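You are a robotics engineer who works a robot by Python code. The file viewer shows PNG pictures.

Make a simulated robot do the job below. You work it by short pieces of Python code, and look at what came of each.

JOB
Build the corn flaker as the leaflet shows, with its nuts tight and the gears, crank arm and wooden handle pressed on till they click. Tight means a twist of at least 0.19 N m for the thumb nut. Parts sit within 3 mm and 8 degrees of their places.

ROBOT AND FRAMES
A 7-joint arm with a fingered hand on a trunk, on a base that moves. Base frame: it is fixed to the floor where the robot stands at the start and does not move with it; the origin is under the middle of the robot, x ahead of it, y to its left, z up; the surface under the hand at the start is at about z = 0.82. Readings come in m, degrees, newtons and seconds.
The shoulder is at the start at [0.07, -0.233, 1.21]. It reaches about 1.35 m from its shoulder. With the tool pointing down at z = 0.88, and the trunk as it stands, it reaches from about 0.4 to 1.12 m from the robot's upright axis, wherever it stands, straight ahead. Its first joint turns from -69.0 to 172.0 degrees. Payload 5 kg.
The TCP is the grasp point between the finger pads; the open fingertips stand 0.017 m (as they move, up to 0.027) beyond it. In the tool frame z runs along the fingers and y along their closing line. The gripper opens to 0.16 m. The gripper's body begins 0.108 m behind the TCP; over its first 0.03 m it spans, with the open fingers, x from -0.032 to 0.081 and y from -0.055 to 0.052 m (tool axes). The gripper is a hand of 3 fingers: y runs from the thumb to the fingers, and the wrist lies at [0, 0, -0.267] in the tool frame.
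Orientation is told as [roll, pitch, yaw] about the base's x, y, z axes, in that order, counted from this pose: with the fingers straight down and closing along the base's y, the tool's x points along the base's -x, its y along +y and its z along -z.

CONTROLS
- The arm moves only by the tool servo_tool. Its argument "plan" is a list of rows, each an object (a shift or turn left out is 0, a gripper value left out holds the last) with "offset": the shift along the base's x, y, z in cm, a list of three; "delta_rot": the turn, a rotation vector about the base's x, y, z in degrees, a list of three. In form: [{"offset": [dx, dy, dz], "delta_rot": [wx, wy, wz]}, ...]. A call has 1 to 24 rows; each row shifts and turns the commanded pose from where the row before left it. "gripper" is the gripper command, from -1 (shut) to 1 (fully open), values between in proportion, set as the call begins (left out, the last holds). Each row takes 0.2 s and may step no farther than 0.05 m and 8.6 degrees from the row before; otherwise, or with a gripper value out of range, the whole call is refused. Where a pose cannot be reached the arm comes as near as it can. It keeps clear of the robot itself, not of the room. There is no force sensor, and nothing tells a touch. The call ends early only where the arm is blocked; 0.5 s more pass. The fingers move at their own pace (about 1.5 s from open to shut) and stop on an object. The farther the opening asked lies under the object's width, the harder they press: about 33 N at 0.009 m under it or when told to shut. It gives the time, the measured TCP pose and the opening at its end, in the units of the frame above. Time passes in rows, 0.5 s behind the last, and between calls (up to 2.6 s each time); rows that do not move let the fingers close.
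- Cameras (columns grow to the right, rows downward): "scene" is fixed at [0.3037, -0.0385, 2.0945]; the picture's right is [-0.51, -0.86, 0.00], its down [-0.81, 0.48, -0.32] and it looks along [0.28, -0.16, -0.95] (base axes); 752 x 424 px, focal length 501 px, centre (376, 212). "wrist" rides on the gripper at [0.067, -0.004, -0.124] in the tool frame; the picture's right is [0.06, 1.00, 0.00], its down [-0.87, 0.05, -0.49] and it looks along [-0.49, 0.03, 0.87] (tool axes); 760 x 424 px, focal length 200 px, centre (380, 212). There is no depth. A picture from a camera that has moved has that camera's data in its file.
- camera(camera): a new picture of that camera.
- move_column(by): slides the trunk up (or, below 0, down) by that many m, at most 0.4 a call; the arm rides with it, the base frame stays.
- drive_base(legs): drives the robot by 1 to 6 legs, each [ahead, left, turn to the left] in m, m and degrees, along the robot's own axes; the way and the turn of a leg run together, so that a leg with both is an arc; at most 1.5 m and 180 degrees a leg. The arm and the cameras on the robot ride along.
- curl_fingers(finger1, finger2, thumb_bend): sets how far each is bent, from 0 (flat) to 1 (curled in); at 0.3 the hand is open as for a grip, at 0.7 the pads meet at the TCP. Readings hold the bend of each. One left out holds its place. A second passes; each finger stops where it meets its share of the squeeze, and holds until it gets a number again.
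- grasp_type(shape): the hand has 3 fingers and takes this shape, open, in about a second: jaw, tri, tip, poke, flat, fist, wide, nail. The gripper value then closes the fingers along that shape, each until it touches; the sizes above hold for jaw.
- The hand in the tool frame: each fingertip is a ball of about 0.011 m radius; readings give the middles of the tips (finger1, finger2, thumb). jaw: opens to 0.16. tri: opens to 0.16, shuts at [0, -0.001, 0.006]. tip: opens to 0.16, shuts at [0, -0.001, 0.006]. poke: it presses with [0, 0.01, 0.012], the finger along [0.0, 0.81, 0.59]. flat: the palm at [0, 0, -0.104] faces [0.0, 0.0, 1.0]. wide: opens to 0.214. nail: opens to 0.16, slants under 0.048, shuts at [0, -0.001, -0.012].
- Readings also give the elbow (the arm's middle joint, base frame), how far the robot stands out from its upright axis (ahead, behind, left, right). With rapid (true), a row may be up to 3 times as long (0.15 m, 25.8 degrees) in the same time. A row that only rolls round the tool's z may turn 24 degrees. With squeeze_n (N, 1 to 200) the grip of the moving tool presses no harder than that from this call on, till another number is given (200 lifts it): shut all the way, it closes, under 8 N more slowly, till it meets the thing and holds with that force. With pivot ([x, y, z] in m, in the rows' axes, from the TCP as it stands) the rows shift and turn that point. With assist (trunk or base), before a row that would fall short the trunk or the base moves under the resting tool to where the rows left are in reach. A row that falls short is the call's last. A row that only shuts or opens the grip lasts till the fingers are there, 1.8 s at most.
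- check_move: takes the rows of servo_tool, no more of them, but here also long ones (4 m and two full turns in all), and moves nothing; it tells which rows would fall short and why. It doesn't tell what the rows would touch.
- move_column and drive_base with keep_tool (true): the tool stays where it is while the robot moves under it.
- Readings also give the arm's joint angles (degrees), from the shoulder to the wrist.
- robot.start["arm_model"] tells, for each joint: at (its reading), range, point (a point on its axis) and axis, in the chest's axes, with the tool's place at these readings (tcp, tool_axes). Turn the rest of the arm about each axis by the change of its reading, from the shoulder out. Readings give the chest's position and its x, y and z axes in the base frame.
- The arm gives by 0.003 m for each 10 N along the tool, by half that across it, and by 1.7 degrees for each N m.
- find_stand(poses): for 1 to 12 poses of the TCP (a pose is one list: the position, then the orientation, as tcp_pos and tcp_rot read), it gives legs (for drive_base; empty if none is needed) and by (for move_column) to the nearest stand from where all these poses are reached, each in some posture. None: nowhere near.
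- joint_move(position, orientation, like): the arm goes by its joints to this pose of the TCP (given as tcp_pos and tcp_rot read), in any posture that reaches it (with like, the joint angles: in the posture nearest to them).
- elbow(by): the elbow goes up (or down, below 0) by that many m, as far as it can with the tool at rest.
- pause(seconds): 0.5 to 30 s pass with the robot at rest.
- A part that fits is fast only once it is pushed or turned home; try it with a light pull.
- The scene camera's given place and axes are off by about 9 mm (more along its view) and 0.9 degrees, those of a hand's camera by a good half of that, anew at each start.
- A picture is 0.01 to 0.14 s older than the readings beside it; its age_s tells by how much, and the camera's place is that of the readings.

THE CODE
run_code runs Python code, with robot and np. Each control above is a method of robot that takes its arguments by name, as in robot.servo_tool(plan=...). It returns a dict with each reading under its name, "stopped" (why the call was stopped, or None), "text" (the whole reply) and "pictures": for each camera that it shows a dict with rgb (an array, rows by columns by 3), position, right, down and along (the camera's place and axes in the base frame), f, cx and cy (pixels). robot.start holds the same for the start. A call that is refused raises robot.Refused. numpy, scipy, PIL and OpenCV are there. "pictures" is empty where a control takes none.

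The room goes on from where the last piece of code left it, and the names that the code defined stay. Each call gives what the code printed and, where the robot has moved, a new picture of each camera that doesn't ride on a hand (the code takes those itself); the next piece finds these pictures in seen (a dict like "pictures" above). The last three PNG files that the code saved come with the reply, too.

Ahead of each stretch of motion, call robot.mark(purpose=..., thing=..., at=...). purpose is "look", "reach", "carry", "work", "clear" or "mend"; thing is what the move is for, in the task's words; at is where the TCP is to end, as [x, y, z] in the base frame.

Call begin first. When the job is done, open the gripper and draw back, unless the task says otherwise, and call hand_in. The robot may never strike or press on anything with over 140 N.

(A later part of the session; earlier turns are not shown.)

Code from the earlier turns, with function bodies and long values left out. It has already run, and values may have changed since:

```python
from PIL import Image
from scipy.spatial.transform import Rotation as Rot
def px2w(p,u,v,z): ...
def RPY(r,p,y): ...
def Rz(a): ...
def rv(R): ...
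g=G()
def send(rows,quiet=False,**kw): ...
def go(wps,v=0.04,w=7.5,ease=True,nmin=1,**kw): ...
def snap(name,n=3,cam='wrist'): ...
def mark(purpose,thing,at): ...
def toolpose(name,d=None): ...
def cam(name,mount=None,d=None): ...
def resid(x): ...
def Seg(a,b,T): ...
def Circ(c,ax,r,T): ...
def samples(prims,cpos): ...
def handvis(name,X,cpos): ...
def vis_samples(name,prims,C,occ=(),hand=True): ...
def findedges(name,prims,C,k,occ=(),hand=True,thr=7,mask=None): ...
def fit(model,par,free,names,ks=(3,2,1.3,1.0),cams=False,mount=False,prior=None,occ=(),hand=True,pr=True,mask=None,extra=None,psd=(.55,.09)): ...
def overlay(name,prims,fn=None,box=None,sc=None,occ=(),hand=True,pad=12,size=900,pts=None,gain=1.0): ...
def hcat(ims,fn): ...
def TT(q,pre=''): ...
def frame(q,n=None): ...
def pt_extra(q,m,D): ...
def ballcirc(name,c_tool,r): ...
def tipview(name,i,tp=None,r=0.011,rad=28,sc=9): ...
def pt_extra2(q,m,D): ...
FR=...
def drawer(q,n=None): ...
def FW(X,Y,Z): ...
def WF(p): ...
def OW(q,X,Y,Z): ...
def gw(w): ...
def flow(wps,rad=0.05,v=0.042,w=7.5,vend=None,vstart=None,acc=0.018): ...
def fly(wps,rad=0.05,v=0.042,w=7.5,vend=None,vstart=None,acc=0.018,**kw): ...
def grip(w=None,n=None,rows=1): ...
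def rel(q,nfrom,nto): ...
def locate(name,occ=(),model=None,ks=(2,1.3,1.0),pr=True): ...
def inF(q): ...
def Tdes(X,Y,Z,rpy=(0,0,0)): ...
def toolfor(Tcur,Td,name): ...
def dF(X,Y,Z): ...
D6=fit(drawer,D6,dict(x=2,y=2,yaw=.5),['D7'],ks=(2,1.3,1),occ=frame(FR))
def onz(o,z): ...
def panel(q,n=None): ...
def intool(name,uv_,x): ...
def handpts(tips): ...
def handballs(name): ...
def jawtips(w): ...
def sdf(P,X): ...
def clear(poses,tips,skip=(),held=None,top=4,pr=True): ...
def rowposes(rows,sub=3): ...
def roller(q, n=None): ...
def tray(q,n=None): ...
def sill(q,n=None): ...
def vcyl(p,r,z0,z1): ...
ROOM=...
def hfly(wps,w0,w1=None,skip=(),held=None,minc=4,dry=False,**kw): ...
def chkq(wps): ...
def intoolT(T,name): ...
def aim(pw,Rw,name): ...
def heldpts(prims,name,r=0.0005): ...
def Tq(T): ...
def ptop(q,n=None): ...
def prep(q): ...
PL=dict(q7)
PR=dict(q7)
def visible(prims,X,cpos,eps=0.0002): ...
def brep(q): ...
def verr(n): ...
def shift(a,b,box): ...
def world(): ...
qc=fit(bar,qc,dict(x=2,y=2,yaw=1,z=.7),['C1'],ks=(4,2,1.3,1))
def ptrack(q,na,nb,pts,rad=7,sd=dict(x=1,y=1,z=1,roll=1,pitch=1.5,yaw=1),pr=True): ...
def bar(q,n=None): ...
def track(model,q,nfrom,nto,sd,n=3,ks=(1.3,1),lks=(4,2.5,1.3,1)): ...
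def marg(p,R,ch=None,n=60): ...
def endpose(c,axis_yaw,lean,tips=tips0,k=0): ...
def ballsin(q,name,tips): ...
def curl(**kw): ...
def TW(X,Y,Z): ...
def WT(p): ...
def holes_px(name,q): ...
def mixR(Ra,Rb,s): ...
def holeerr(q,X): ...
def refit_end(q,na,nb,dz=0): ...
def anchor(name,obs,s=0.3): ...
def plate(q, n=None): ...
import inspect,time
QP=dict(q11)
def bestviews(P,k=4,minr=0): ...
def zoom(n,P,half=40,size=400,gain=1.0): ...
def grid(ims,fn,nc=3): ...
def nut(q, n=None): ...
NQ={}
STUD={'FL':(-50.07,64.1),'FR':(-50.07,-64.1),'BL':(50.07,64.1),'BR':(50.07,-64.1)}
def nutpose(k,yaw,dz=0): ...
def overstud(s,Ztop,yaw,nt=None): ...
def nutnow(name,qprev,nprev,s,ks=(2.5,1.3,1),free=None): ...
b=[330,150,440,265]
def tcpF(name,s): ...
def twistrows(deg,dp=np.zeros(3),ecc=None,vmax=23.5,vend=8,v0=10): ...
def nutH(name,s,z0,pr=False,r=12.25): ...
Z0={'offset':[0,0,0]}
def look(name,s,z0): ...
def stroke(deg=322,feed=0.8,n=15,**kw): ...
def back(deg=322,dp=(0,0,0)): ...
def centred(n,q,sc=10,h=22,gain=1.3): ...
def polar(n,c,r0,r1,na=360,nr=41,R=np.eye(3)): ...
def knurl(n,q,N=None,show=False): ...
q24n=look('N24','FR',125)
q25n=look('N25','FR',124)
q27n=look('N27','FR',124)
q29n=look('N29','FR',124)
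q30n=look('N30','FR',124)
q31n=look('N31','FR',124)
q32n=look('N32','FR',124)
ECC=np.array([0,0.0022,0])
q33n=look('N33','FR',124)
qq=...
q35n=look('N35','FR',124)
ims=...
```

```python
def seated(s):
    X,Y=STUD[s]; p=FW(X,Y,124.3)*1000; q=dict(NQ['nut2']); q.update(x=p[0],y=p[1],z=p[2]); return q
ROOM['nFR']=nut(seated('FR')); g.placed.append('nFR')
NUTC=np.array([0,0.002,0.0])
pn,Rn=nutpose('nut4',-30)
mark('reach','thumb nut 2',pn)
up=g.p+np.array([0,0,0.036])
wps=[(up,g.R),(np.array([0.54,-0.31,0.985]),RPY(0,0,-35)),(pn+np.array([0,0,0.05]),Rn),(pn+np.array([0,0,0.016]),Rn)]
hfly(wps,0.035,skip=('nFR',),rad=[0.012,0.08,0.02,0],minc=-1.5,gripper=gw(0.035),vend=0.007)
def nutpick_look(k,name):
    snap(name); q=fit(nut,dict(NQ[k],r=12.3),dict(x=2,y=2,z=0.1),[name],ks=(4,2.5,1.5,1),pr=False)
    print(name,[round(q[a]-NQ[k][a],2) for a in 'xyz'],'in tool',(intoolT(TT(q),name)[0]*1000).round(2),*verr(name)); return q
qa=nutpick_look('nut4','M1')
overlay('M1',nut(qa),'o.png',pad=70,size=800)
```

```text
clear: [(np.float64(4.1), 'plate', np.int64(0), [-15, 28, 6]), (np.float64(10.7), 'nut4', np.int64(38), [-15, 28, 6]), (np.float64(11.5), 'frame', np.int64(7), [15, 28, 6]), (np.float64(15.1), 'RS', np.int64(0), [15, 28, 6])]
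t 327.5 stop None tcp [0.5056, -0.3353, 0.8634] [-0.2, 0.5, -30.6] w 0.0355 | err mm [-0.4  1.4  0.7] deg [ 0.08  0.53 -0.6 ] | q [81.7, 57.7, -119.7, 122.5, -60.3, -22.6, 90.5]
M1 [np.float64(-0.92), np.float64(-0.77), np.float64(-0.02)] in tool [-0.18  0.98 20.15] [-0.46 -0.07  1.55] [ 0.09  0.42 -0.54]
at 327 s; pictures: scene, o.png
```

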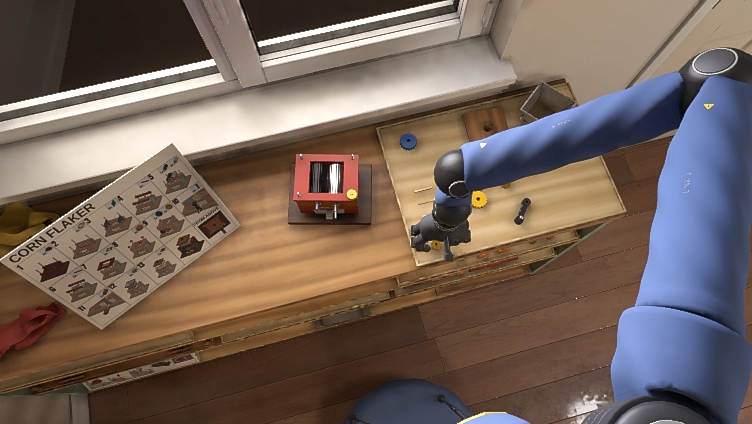

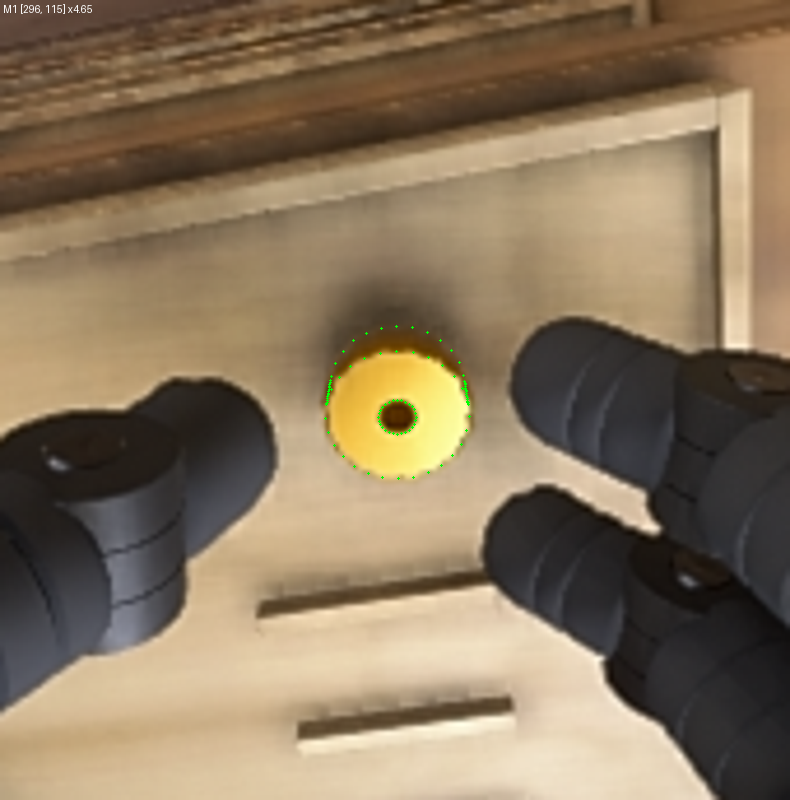

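```python
def nutgrab(k,q,name,pre,yaw):
    R=RPY(0,0,yaw); pt=TT(q)[0]-R@np.array([0,0.0017,0.0026])
    pc,Rc=aim(pt,R,name); go([(pc,Rc)],v=0.006,quiet=True)
    snap(pre+'2'); q2=fit(nut,q,dict(x=2,y=2,z=0.1),[pre+'2'],ks=(3,2,1.3,1),pr=False); it=intoolT(TT(q2),pre+'2')[0]*1000; print('open, in tool',it.round(2))
    if abs(it[0])>2 or abs(it[1]-1.7)>2.5 or it[2]>4.3: raise RuntimeError('off')
    grip(None,n=15); snap(pre+'3'); q3=fit(nut,dict(q2,r=12.1),dict(x=2,y=2,z=0.1),[pre+'3'],ks=(3,2,1.3,1),pr=False); print('held, in tool',(intoolT(TT(q3),pre+'3')[0]*1000).round(2))
    return q3
qb=nutgrab('nut4',qa,'M1','M',-30)
overlay('M3',nut(qb),'o.png',box=[330,155,440,265],size=700,gain=1.2)
```

```text
open, in tool [-0.28  2.35  3.31]
t 329.8 stop None tcp [0.5044, -0.3379, 0.8465] [-0.1, 0.1, -29.5] w 0.0162 | err mm [-1.2 -0.5  1.4] deg [ 0.05  0.55 -0.04] | q [80.0, 57.3, -119.8, 121.3, -58.8, -23.9, 88.3]
tips [[15.6, 19.2, 6.3], [-14.7, 20.2, 6.4], [0.8, -17.3, 5.4]] [0.66, 0.66, 0.66]
held, in tool [-0.62  3.23  2.98]
at 330 s; pictures: scene, o.png
```

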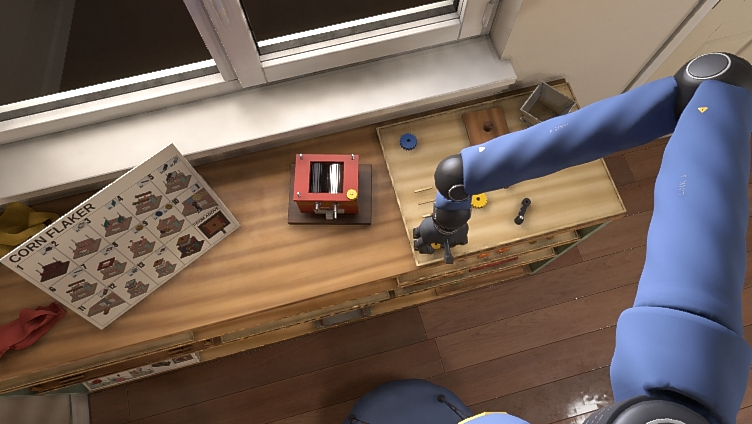

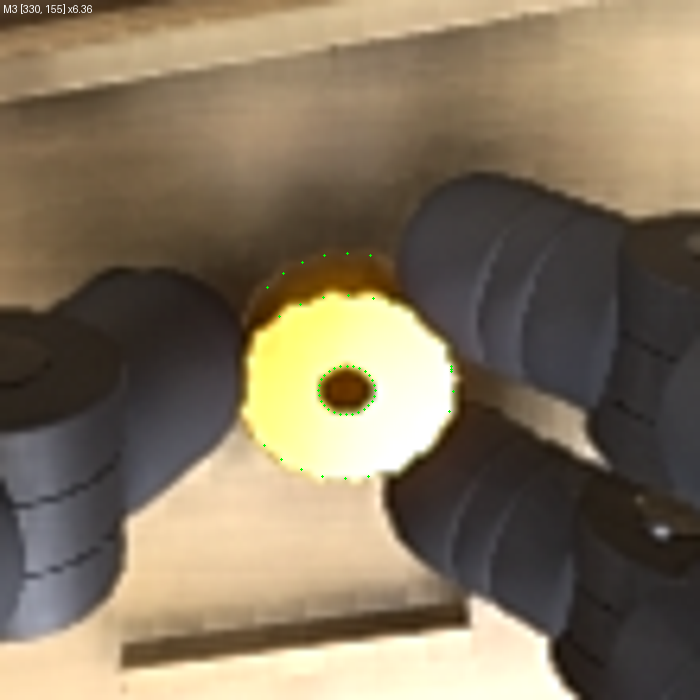

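```python
def nutcarry(k,q,name,s,yaws,pre,mid=None,w=18):
    X,Y=STUD[s]; nt=intoolT(TT(q),name)[0]
    ph,Rh=overstud(s,129+14.5+3.5,yaws[-1],nt); ph=ph+dF(0.6,0.3,-1.0)
    ROOM.pop(k,None)
    a=g.p+np.array([0,0,0.03]); bb=np.array([g.p[0]*0.85+ph[0]*0.15,g.p[1]*0.85+ph[1]*0.15,1.03]); c=ph+np.array([0,0,0.035])
    wps=[(a,g.R),(bb,RPY(0,0,yaws[0])),(c,RPY(0,0,yaws[1])),(ph,Rh)]
    hfly(wps,0.016,held=heldpts(nut(q),name),skip=('trayfloor','table'),rad=[0.01,0.08,0.025,0],vend=0.005,vstart=0.006,w=w,minc=2.5)
    n=pre+'4'; q4=nutnow(n,q,name,s)
    q4=fit(nut,q4,dict(x=1,y=1,z=0.1),[n],ks=(2,1.3,1),pr=False); print('seen',(inF(q4)[0]-[X,Y,0]).round(2),'in tool',(intoolT(TT(q4),n)[0]*1000).round(2),g.last["joints allow a turn about the tool's z of"])
    return q4
X,Y=STUD['FL']; mark('carry','thumb nut 2',FW(X,Y,131))
qc=nutcarry('nut4',qb,'M3','FL',[60,205,222],'M')
overlay('M4',nut(qc)+world(),'o.png',box=[230,60,530,330],size=1000,gain=1.3)
```

```text
clear: [(np.float64(5.4), 'frame', np.int64(53), [-7, -3, 17]), (np.float64(16.0), 'rim', np.int64(0), [15, 19, 6]), (np.float64(21.1), 'plate', np.int64(53), [8, 3, 18]), (np.float64(34.2), 'UF', np.int64(53), [3, -5, 18])]
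Traceback (most recent call last):
  File "code149", line 12, in <module>
    qc=nutcarry('nut4',qb,'M3','FL',[60,205,222],'M')
  File "code149", line 7, in nutcarry
    hfly(wps,0.016,held=heldpts(nut(q),name),skip=('trayfloor','table'),rad=[0.01,0.08,0.025,0],vend=0.005,vstart=0.006,w=w,minc=2.5)
    ~~~~^^^^^^^^^^^^^^^^^^^^^^^^^^^^^^^^^^^^^^^^^^^^^^^^^^^^^^^^^^^^^^^^^^^^^^^^^^^^^^^^^^^^^^^^^^^^^^^^^^^^^^^^^^^^^^^^^^^^^^^^^^^^^
  File "code31", line 25, in hfly
    return send(rows,**kw)
  File "code4", line 37, in send
    r=robot.servo_tool(plan=ch,**kw); g.last=r
Refused: row 3 steps farther than a row can; nothing moved
at 330 s; pictures: scene
```

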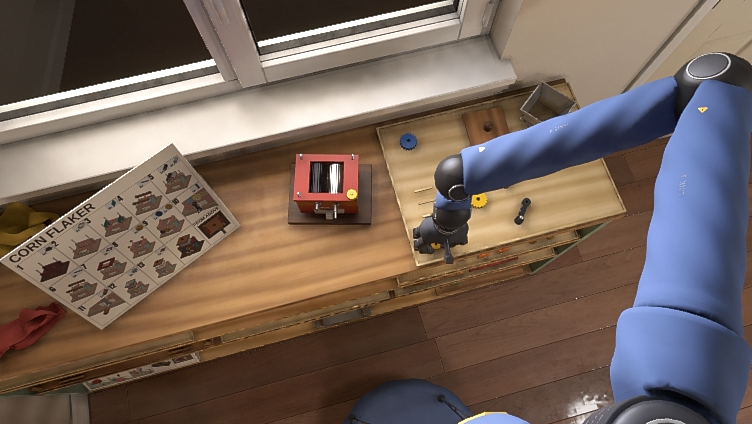

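```python
def nutcarry(k,q,name,s,yaws,pre,w=14):
    X,Y=STUD[s]; nt=intoolT(TT(q),name)[0]
    ph,Rh=overstud(s,129+14.5+4.5,yaws[-1],nt); ph=ph+dF(0.6,0.3,-1.0)
    ROOM.pop(k,None)
    a=g.p+np.array([0,0,0.03]); bb=np.array([g.p[0]*0.85+ph[0]*0.15,g.p[1]*0.85+ph[1]*0.15,1.03]); c=ph+np.array([0,0,0.035])
    wps=[(a,g.R),(bb,RPY(0,0,yaws[0])),(c,RPY(0,0,yaws[1])),(ph,Rh)]
    kw={'rapid':True} if w>8.5 else {}
    hfly(wps,0.016,held=heldpts(nut(q),name),skip=('trayfloor','table'),rad=[0.01,0.08,0.025,0],vend=0.004,vstart=0.006,w=w,minc=2.5,**kw)
    n=pre+'4'; q4=nutnow(n,q,name,s)
    q4=fit(nut,q4,dict(x=1,y=1,z=0.1),[n],ks=(2,1.3,1),pr=False); print('seen',(inF(q4)[0]-[X,Y,0]).round(2),'in tool',(intoolT(TT(q4),n)[0]*1000).round(2),g.last["joints allow a turn about the tool's z of"])
    return q4
qc=nutcarry('nut4',qb,'M3','FL',[60,205,222],'M')
overlay('M4',nut(qc)+world(),'o.png',box=[230,60,530,330],size=1000,gain=1.3)
```

```text
clear: [(np.float64(5.9), 'frame', np.int64(65), [-7, -3, 17]), (np.float64(16.0), 'rim', np.int64(0), [15, 19, 6]), (np.float64(22.1), 'plate', np.int64(65), [8, 3, 18]), (np.float64(35.2), 'UF', np.int64(65), [3, -5, 18])]
t 334.7 stop None tcp [0.7609, -0.0863, 0.9927] [0.0, 0.2, -138.0] w 0.0162 | err mm [0.5 1.1 0.9] deg [ 0.13 -0.15 -0.  ] | q [101.2, 21.9, -125.3, 98.9, -57.7, 5.2, -146.5]
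M4 carried [  1.4    0.66 149.09] verr [0.8  0.36 2.09] [ 0.05 -0.23 -0.11]
seen [  2.24   0.29 149.09] in tool [-0.73  4.15  2.99] [320.0, -30.0]
at 335 s; pictures: scene, o.png
```

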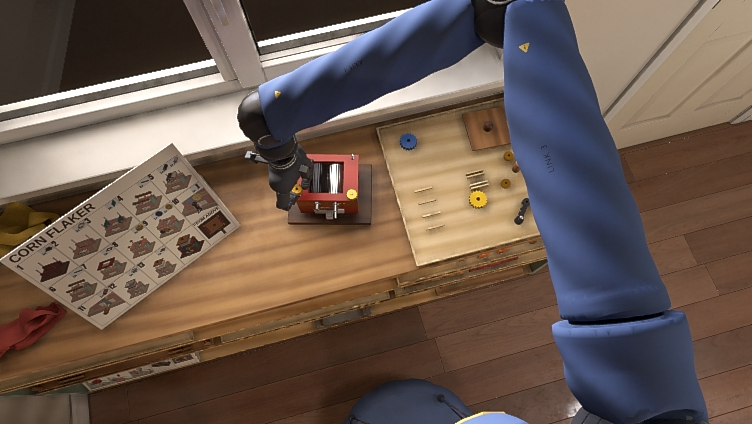

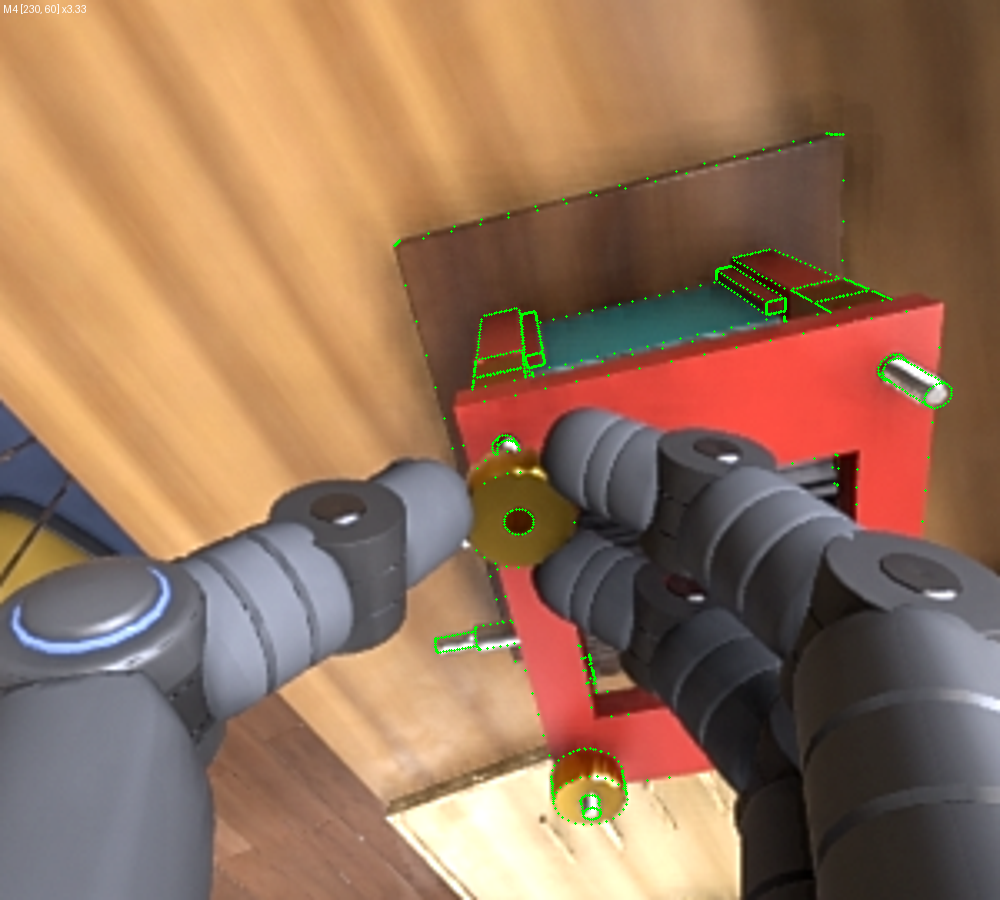

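```python
def nutstep(q,name,s,Z,new,gain=0.8,v=0.003,refit=True):
    X,Y=STUD[s]; e=inF(q)[0]-[X,Y,0]
    d=np.array([-e[0]*gain,-e[1]*gain,Z-e[2]])
    if abs(d[2])>8: go([(g.p+dF(d[0],d[1],-0.4),None),(g.p+dF(d[0],d[1],-4),None),(g.p+dF(*d),None)],v=v,quiet=True) if np.hypot(d[0],d[1])>0.5 else go([(g.p+dF(*d),None)],v=v,quiet=True)
    else: go([(g.p+dF(*d),None)],v=v,quiet=True)
    q2=nutnow(new,q,name,s)
    if refit:
        q2=fit(nut,q2,dict(x=1,y=1,z=0.1),[new],ks=(2,1.3,1),pr=False); print('seen',(inF(q2)[0]-[X,Y,0]).round(2),'in tool',(intoolT(TT(q2),new)[0]*1000).round(2))
    return q2
qd=nutstep(qc,'M4','FL',144.8,'M5')
overlay('M5',nut(qd)+world(),'o.png',box=b,size=700,gain=1.4)
```

```text
M5 carried [-2.8000e-01 -6.0000e-02  1.4433e+02] verr [0.07 0.24 1.63] [ 0.1  -0.09 -0.02]
seen [-2.2000e-01 -1.2000e-01  1.4433e+02] in tool [-0.77  4.22  2.99]
at 335 s; pictures: scene, o.png
```

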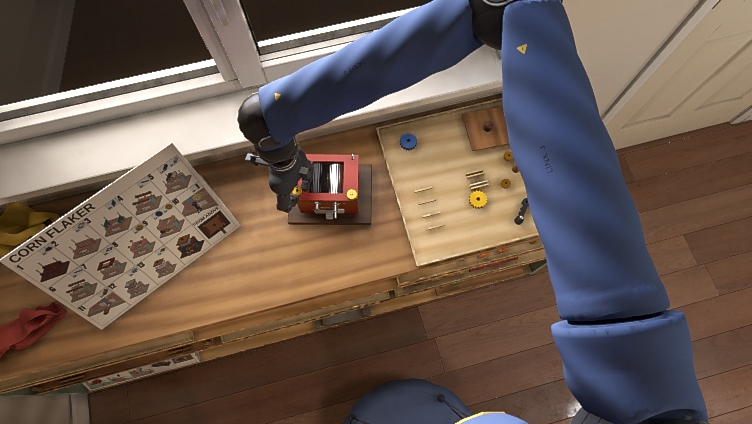

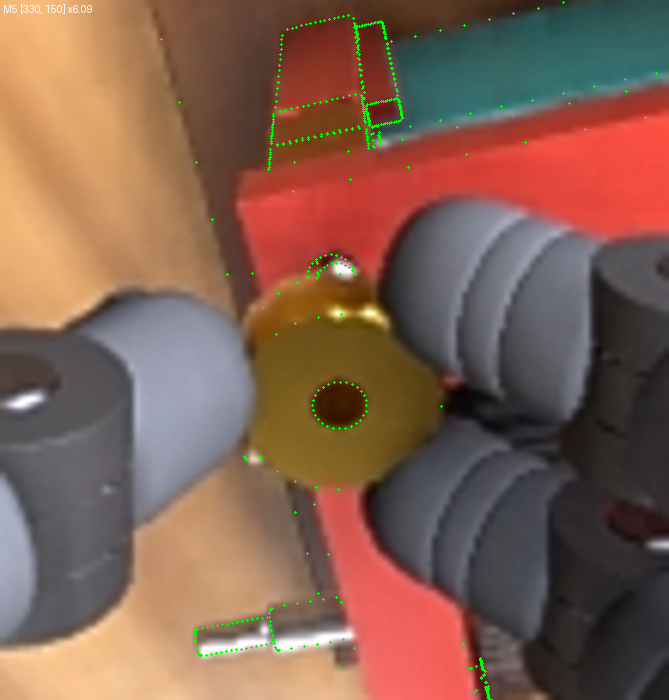

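```python
def nutdown(q,name,s,pre):
    it0=intoolT(TT(q),name)[0]
    q1=nutstep(q,name,s,139.5,pre+'6',gain=0.6,v=0.002)
    it=intoolT(TT(q1),pre+'6')[0]
    if inF(q1)[0][2]>141.3 or np.linalg.norm(it-it0)>0.0009: raise RuntimeError('caught at the tip')
    q2=nutstep(q1,pre+'6',s,126.3,pre+'7',gain=0.3,v=0.004)
    return q2
qe=nutdown(qd,'M5','FL','M')
print(tcpF('M7','FL'))
hcat([overlay('M7',nut(qe)+world(),box=b,size=600,gain=1.4),centred('M7',qe,h=26)],'o.png')
```

```text
M6 carried [ 7.0000e-02 -2.3000e-01  1.3986e+02] verr [0.23 0.06 1.99] [ 0.06 -0.14 -0.02]
seen [ -0.15   0.   139.85] in tool [-0.62  3.94  3.  ]
M7 carried [ -0.31  -0.26 127.52] verr [ 0.02 -0.2   3.2 ] [ 0.08 -0.18 -0.12]
seen [ -0.55   0.15 127.52] in tool [-0.29  3.59  2.99]
(array([ -3.91,   1.47, 130.51]), array([ -3.93,   1.67, 127.31]))
at 338 s; pictures: scene, o.png
```

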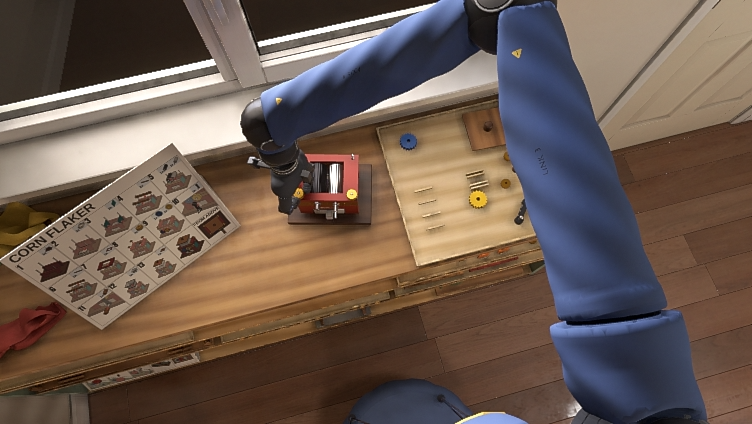

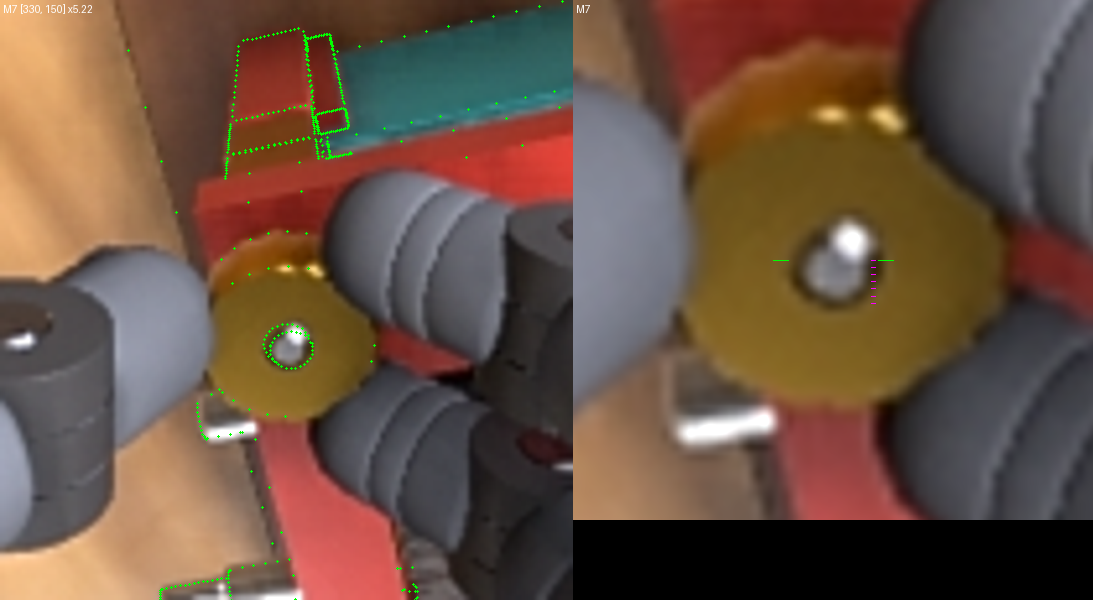

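```python
def lookq(name,s,z0):
    snap(name); X,Y=STUD[s]; p=FW(X,Y,z0)*1000; q=dict(NQ['nut2']); q.update(x=p[0],y=p[1],z=p[2])
    locate(name,occ=nut(q),model=world(),ks=(4,2.5,1.3,1),pr=False)
    q,e=nutH(name,s,z0); t,c=tcpF(name,s)
    print(name,'top %.1f'%e[2],'in tool',(intoolT(TT(q),name)[0]*1000).round(1),'tcpZ %.1f (read %.1f, cmd %.1f)'%(t[2],WF(np.array(g.last['tcp_pos']))[2],c[2]),'yaw lag %.2f'%verr(name)[1][2],'q7',g.last['joint angles'][6],'tips y',[round(t_[1]*1000,1) for t_ in g.last['fingertips']])
    return q
def windback(name,s,deg,Z,gain=0.7):
    """open, roll back by deg, and end with the stud at ECC in the tool and the TCP at height Z"""
    X,Y=STUD[s]; rows=twistrows(-deg); Rn=g.R
    for r_ in rows: Rn=Rot.from_rotvec(np.radians(r_['delta_rot'])).as_matrix()@Rn
    pend=FW(X,Y,Z)-Rn@ECC-g.bias
    rows0=twistrows(-deg,ecc=ECC); pe=g.p+sum(np.array(r_['offset']) for r_ in rows0)/100
    send([Z0]+twistrows(-deg,ecc=ECC,dp=pend-pe),gripper=gw(0.03),quiet=True)
def upbias(name,k=0.6):
    t,R=toolpose(name); t=t.copy(); t[2]=0.5*(t[2]+g.pics[name]['tcp'][2]+0.0006)
    g.bias=(1-k)*g.bias+k*(t-g.pics[name]['cmd'][0])
def turn(deg,feed,w=0.011,**kw):
    return send([Z0]+twistrows(deg,ecc=ECC,dp=dF(0,0,-feed),**kw),gripper=gw(w),squeeze_n=200,quiet=True)
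g.bias=np.zeros(3); upbias('M6',1.0); print(g.bias*1000)
mark('work','thumb nut 2',g.p)
send(twistrows(320,ecc=np.array([-0.0004,0.0039,0]),dp=dF(0,0,-0.9)),quiet=True)
q1_=lookq('M8','FL',127.3)
windback('M8','FL',325,127.4+2.0)
q2_=lookq('M9','FL',127.3); upbias('M9')
hcat([centred(n,q,h=26) for n,q in [('M7',qe),('M8',q1_),('M9',q2_)]],'o.png')
```

```text
[ 0.22394526 -0.070857    1.91509546]
M8 top 127.6 in tool [0.  3.5 1.6] tcpZ 129.2 (read 128.5, cmd 126.4) yaw lag -0.17 q7 166.9 tips y [17.2, 18.6, -18.9]
M9 top 127.4 in tool [-0.4  2.4  2.5] tcpZ 129.9 (read 128.5, cmd 127.5) yaw lag 0.17 q7 -145.0 tips y [25.0, 26.3, -26.8]
at 346 s; pictures: scene, o.png
```

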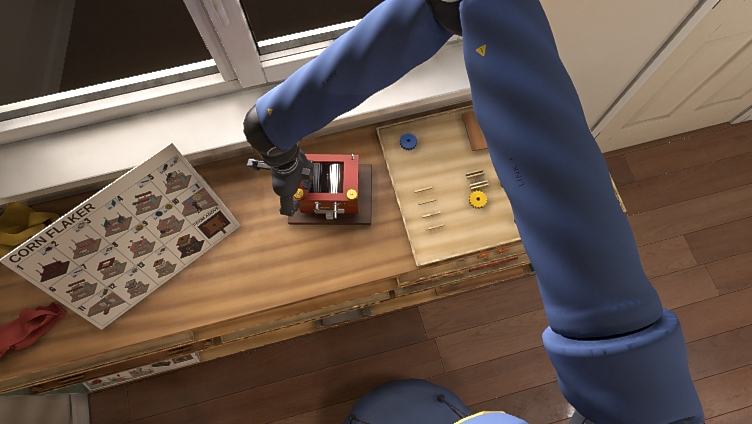

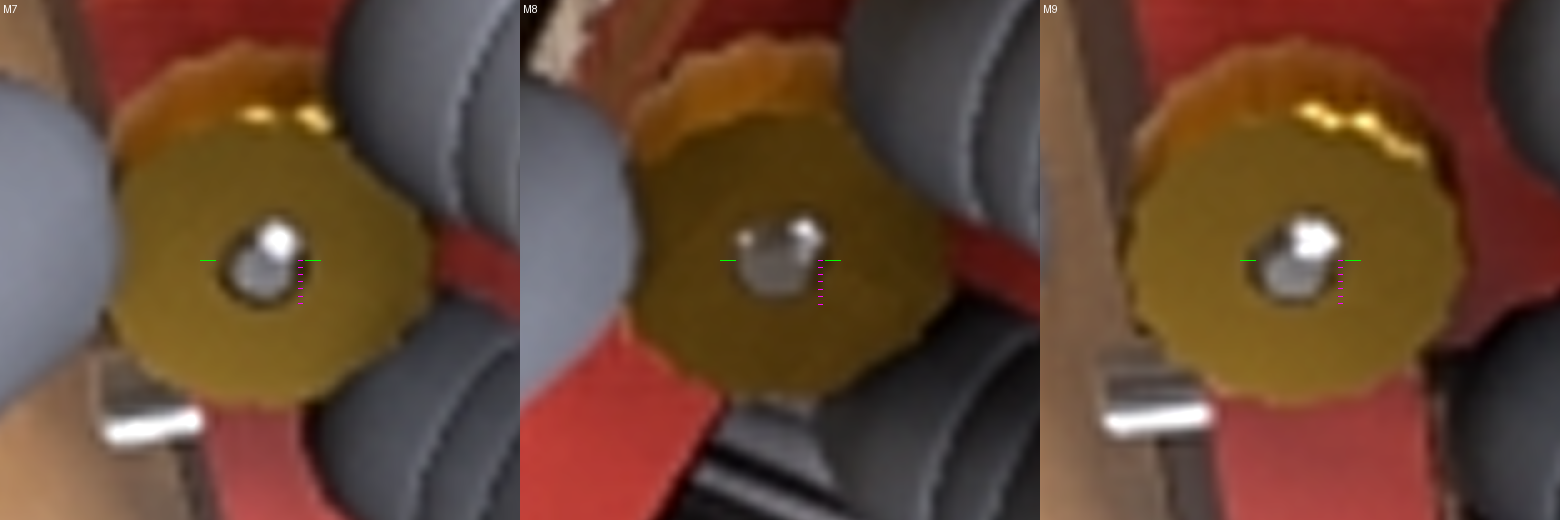

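```python
print(g.last['joint angles'],g.last['elbow'],g.last["joints allow a turn about the tool's z of"])
def cycle(s,pre,i,top,deg=325,backdeg=325):
    turn(deg,0.9)
    qa_=lookq('%sa%d'%(pre,i),s,top)
    lag=verr('%sa%d'%(pre,i))[1][2]
    if lag>0.25: print('resists'); return None,qa_
    windback(None,s,backdeg,max(top+2.0,128.0))
    qb_=lookq('%sb%d'%(pre,i),s,top); upbias('%sb%d'%(pre,i)); print(g.last['joint angles'],g.last["joints allow a turn about the tool's z of"])
    return qb_,qa_
ims=[]
for i,top in [(2,126.5),(3,125.6)]:
    qq,qa_=cycle('FL','M',i,top,deg=322,backdeg=322)
    ims.append(centred('Ma%d'%i,qa_,h=24))
    if qq is None: break
    ims.append(centred('Mb%d'%i,qq,h=24))
grid(ims,'o.png',4)
```

```text
[108.4, 14.1, -141.5, 99.7, -41.4, 10.3, -145.0] [0.6039, -0.3486, 1.6438] [330.0, -30.0]
Ma2 top 126.8 in tool [0.5 2.  1. ] tcpZ 127.8 (read 127.7, cmd 126.6) yaw lag -0.34 q7 163.4 tips y [16.2, 16.4, -18.5]
Mb2 top 127.0 in tool [0.2 2.5 1.2] tcpZ 128.2 (read 127.7, cmd 126.5) yaw lag 0.11 q7 -146.5 tips y [25.5, 25.9, -27.1]
[106.7, 15.9, -138.4, 99.3, -44.6, 9.2, -146.5] [330.0, -30.0]
Ma3 top 125.8 in tool [0.8 2.3 0.8] tcpZ 126.5 (read 126.7, cmd 125.6) yaw lag -0.20 q7 163.1 tips y [13.9, 13.4, -18.0]
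Mb3 top 128.7 in tool [-0.1  3.8  0.9] tcpZ 129.5 (read 127.5, cmd 126.2) yaw lag -0.33 q7 -145.2 tips y [27.6, 25.5, -27.0]
[107.9, 14.6, -141.1, 99.6, -41.7, 9.7, -145.2] [330.0, -30.0]
at 366 s; pictures: scene, o.png
```

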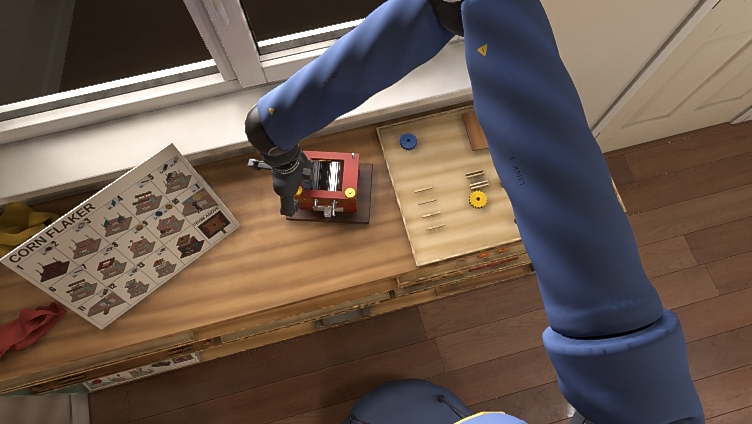

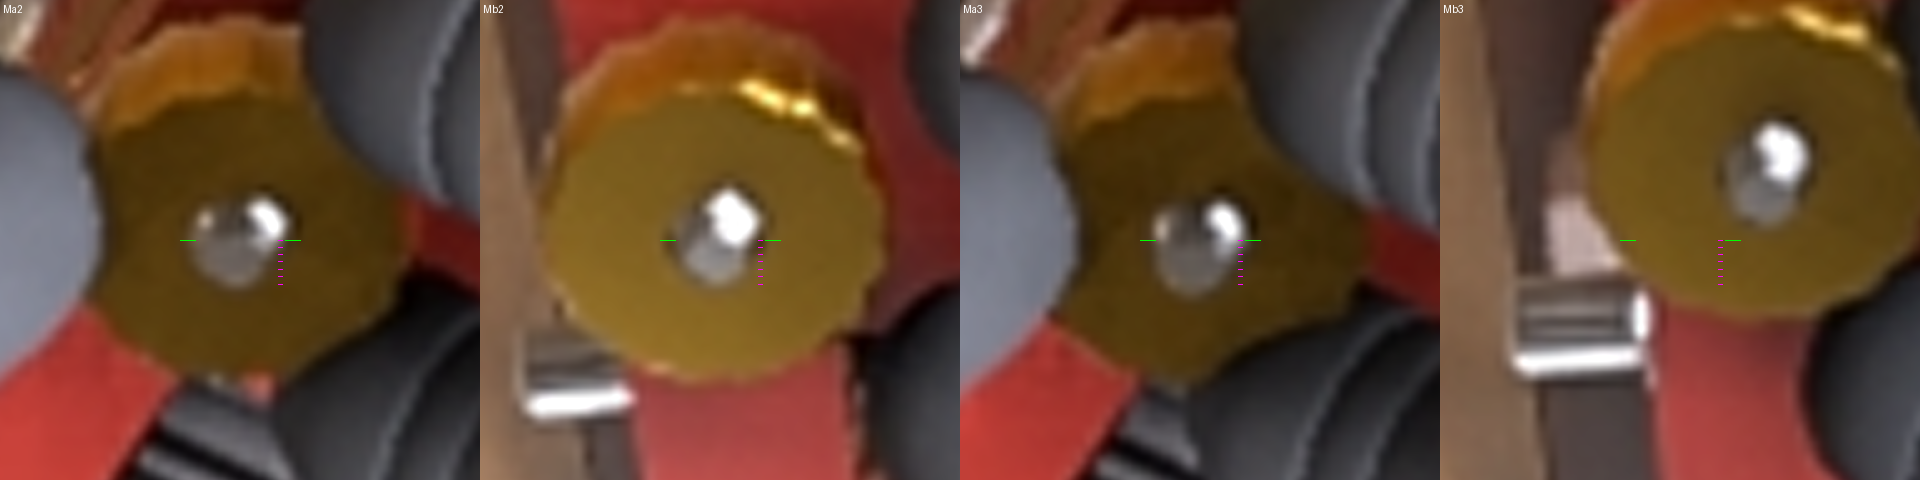

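```python
print(FR)
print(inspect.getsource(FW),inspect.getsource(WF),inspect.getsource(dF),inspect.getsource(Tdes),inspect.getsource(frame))
print({k:(type(v),len(v)) for k,v in ROOM.items()})
print([ (k,v) for k,v in ROOM['plate'][0].items()], ROOM['RS'][0], ROOM['plate'][-1],ROOM['plate'][5])
hcat([overlay('Mb2',world(),box=[200,0,600,400],size=800,gain=1.3),overlay('Mb3',world(),box=[200,0,600,400],size=800,gain=1.3)],'o.png')
print(g.dp['Mb3'])
```

```text
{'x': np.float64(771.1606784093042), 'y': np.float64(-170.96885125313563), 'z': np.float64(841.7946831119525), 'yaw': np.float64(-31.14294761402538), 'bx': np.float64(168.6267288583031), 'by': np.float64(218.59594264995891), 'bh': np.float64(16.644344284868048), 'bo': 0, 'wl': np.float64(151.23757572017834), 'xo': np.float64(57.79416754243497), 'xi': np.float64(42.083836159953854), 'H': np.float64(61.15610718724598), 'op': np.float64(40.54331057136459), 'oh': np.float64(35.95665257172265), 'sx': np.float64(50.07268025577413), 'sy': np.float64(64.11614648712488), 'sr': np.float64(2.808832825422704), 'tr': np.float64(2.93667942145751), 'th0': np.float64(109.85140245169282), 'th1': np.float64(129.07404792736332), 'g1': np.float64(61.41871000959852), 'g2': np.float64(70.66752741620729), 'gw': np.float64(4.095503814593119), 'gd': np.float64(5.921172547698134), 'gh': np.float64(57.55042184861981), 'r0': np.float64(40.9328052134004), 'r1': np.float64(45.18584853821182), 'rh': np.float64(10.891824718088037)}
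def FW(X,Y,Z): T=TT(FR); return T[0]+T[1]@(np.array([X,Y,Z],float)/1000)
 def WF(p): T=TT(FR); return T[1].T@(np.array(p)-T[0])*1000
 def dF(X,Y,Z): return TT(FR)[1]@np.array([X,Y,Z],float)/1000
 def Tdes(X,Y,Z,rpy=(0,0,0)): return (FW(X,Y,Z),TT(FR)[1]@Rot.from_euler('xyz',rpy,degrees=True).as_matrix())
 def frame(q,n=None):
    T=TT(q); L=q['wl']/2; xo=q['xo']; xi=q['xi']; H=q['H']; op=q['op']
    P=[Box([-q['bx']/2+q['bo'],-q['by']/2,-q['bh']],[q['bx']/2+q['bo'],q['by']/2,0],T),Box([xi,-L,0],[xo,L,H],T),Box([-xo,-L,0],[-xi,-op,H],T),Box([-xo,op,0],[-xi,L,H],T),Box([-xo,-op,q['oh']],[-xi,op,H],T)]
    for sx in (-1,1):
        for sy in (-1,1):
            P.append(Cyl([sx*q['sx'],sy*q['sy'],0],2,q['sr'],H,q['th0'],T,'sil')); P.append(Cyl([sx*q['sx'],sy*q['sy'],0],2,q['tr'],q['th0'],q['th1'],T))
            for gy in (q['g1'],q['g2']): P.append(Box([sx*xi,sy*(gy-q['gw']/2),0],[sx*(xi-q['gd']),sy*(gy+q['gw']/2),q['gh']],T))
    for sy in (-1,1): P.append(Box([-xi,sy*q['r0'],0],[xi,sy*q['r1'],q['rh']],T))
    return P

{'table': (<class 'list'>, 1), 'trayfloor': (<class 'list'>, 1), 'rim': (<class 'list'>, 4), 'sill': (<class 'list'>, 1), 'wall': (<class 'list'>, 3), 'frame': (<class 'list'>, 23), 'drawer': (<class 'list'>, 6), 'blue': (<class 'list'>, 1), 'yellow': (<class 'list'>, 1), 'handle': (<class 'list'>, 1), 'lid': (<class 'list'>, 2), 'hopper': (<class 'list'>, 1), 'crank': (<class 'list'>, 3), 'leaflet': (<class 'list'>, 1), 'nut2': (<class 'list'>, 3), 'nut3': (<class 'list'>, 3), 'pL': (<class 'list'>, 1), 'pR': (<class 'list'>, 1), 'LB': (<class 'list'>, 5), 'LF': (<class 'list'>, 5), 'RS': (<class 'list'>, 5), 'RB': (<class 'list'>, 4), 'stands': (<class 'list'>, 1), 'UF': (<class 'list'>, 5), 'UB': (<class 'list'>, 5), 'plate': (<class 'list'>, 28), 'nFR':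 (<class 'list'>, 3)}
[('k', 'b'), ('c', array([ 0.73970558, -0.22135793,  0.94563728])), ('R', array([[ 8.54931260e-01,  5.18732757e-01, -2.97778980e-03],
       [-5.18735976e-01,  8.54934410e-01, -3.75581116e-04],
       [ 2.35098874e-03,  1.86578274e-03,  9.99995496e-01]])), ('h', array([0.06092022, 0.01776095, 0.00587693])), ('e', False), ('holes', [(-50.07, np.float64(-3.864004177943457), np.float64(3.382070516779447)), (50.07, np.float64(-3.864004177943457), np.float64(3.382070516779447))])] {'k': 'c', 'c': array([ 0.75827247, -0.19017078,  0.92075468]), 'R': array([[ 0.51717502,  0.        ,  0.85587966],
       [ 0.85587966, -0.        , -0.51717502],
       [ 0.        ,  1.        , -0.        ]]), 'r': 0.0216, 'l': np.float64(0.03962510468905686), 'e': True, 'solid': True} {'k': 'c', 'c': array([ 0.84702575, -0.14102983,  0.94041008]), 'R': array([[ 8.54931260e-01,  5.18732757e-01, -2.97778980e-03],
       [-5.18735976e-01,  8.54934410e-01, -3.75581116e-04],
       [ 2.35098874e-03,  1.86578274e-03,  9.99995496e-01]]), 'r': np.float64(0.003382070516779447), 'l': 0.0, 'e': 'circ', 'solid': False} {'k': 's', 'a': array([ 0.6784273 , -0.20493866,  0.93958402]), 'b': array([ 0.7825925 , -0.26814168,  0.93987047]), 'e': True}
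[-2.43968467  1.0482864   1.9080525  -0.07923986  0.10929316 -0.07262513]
at 366 s; pictures: o.png
```

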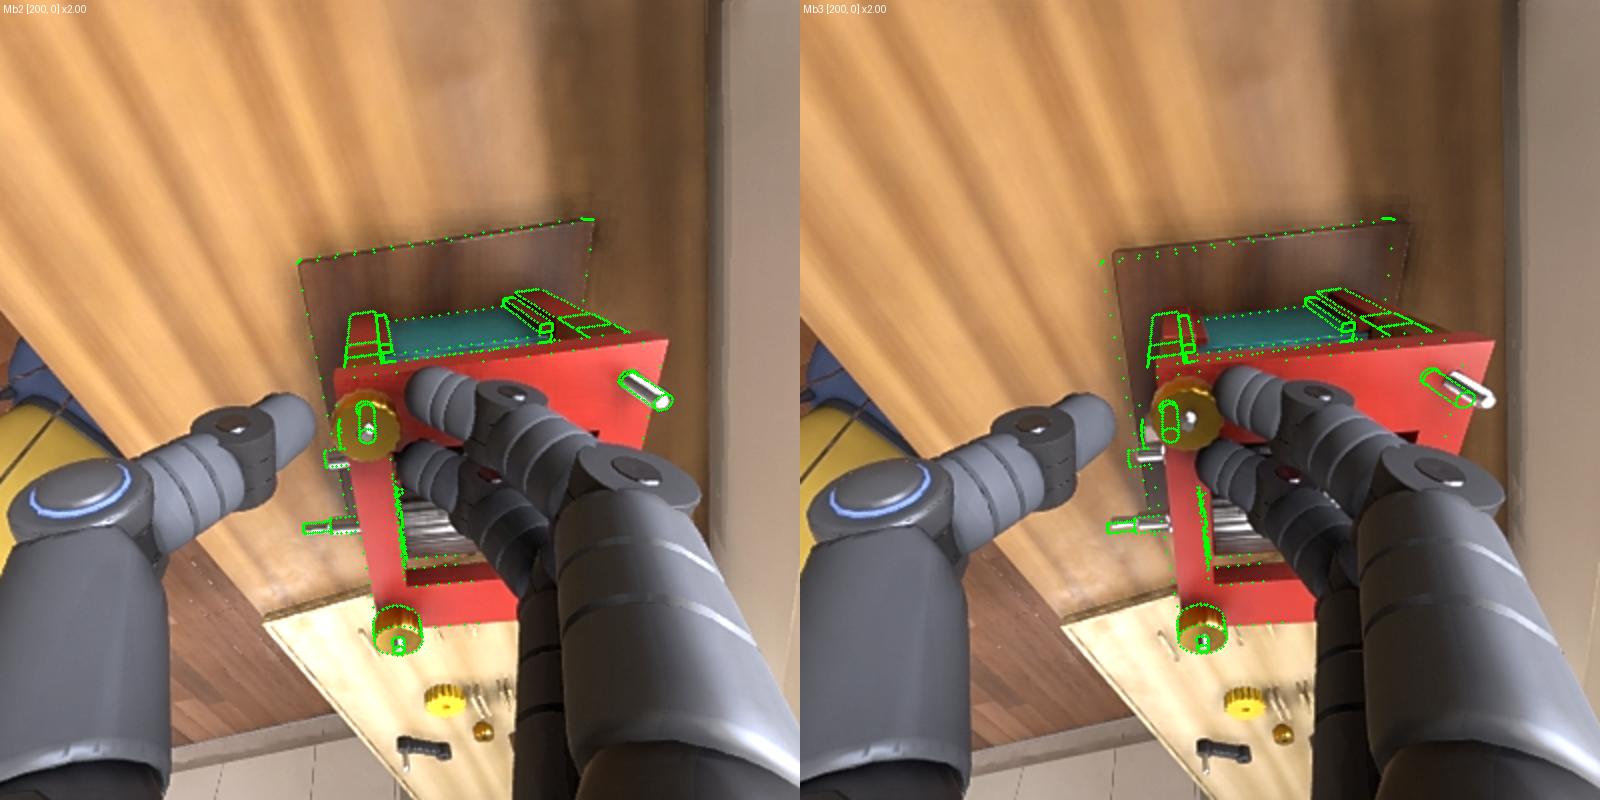

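```python
FR0=dict(FR)
def xf(prims,t,R):
    out=[]
    for P in prims:
        P=dict(P)
        for k in ('c','a','b'):
            if k in P: P[k]=R@P[k]+t
        if 'R' in P: P['R']=R@P['R']
        out.append(P)
    return out
def planar(dx,dy,da):
    c=TT(FR)[0]; R=Rz(da); return c+np.array([dx,dy,0])/1000-R@c,R
ONFRAME=['frame','drawer','pL','pR']
def moveframe(dx,dy,da):
    t,R=planar(dx,dy,da)
    for k in ONFRAME+g.placed: ROOM[k]=xf(ROOM[k],t,R)
    for q in (D6,PL,PR,QP,FR):
        T=TT(q); q.update(Tq((R@T[0]+t,R@T[1])))
def refit_frame(name,init=(0,0,0),occ=(),ks=(4,2.5,1.3,1),apply=True,extra_model=(),sd=(4,4,2)):
    g.dp.pop(name,None); W0=world()+list(extra_model)
    m=lambda q,n: xf(W0,*planar(q['dx'],q['dy'],q['da']))
    q=fit(m,dict(dx=init[0],dy=init[1],da=init[2]),dict(dx=sd[0],dy=sd[1],da=sd[2]),[name],ks=ks,cams=True,occ=occ)
    if apply: moveframe(q['dx'],q['dy'],q['da'])
    return q
print([k for k in ('x','y','z','yaw') if k in D6],PL.keys())
g.dp.pop('Mb3',None)
# initial guess from two studs
C=cam('Mb3')
pa=px2w(C,200+(1190-800)/2,421/2,FW(0,0,129)[2]); pb=px2w(C,200+(1486-800)/2,400/2,FW(0,0,129)[2])
a0=FW(*STUD['FL'],129);b0=FW(*STUD['BL'],129)
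da=np.degrees(np.arctan2(*(pb-pa)[1::-1])-np.arctan2(*(b0-a0)[1::-1])); c=TT(FR)[0]
d=((pa+pb)/2-(Rz(da)@((a0+b0)/2-c)+c))*1000; print(da,d)
qf=refit_frame('Mb3',(d[0],d[1],da),apply=False)
overlay('Mb3',xf(world(),*planar(qf['dx'],qf['dy'],qf['da'])),'o.png',box=[280,80,600,360],size=1200,gain=1.3)
```

```text
['x', 'y', 'z', 'yaw'] dict_keys(['x', 'y', 'z', 'yaw', 'L', 't', 'H', 'roll', 'pitch'])
-3.223660416328918 [6.52155765 0.21579302 0.        ]
dx=6.41(0.56) dy=-1.56(0.55) da=-2.61(0.11)
Mb3:n978/0.38
   Mb3 [ 0.    0.03 -0.26 -0.19 -0.   -0.  ]
at 366 s; pictures: o.png
```

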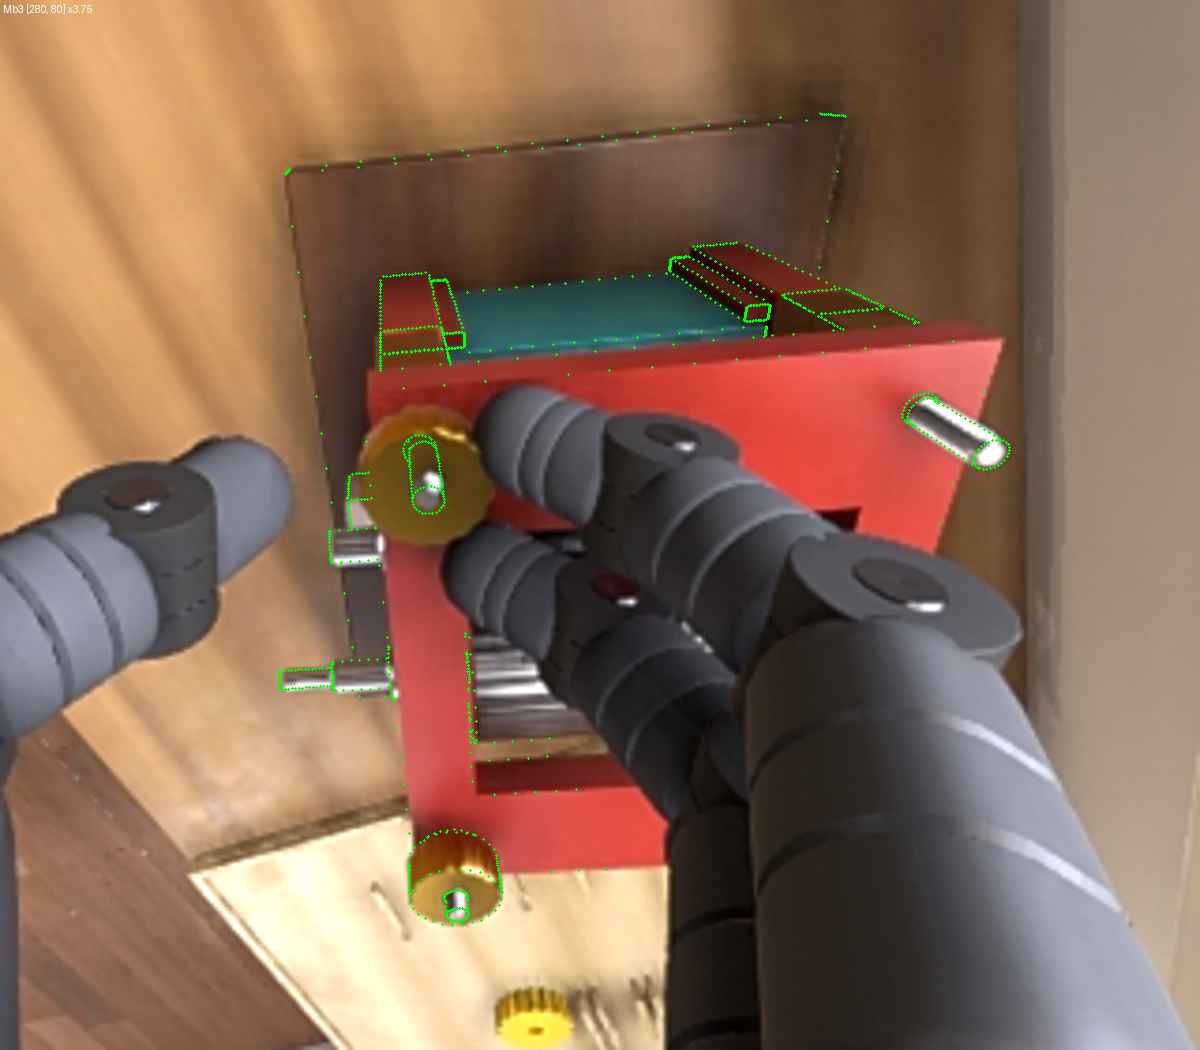

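```python
moveframe(qf['dx'],qf['dy'],qf['da'])
g.bias=np.array([0.0002,0,0.0014])
X,Y=STUD['FL']
pt=FW(X,Y,128.6)-g.R@ECC-g.bias
mark('mend','thumb nut 2',pt)
go([((g.p+pt)/2+[0,0,0.0015],None),(pt,None)],v=0.004,quiet=True)
def lookq(name,s,z0):
    snap(name); X,Y=STUD[s]; p=FW(X,Y,z0)*1000; q=dict(NQ['nut2']); q.update(x=p[0],y=p[1],z=p[2])
    locate(name,occ=nut(q),model=world(),ks=(4,2.5,1.3,1),pr=False)
    d=g.dp[name]
    if np.hypot(d[0],d[1])>1.6 or abs(d[5])>0.2:
        print('frame moved?',d.round(2)); refit_frame(name,occ=nut(q))
    q,e=nutH(name,s,z0); t,c=tcpF(name,s)
    print(name,'top %.1f'%e[2],'in tool',(intoolT(TT(q),name)[0]*1000).round(1),'tcpZ %.1f (read %.1f, cmd %.1f)'%(t[2],WF(np.array(g.last['tcp_pos']))[2],c[2]),'yaw lag %.2f'%verr(name)[1][2],'q7',g.last['joint angles'][6],'tips y',[round(t_[1]*1000,1) for t_ in g.last['fingertips']],'z',[round(t_[2]*1000,1) for t_ in g.last['fingertips']],'dp',g.dp[name][[0,1,5]].round(2))
    return q
qq=lookq('Mc3','FL',125.6)
hcat([overlay('Mc3',world(),box=[280,80,600,360],size=800,gain=1.3),centred('Mc3',qq,h=30)],'o.png')
```

```text
Mc3 top 124.6 in tool [-1.6  3.2  3.2] tcpZ 127.8 (read 127.6, cmd 127.2) yaw lag -0.28 q7 -149.0 tips y [24.5, 25.5, -27.0] z [5.9, 5.8, 5.8] dp [-0.26  0.68  0.06]
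at 368 s; pictures: scene, o.png
```

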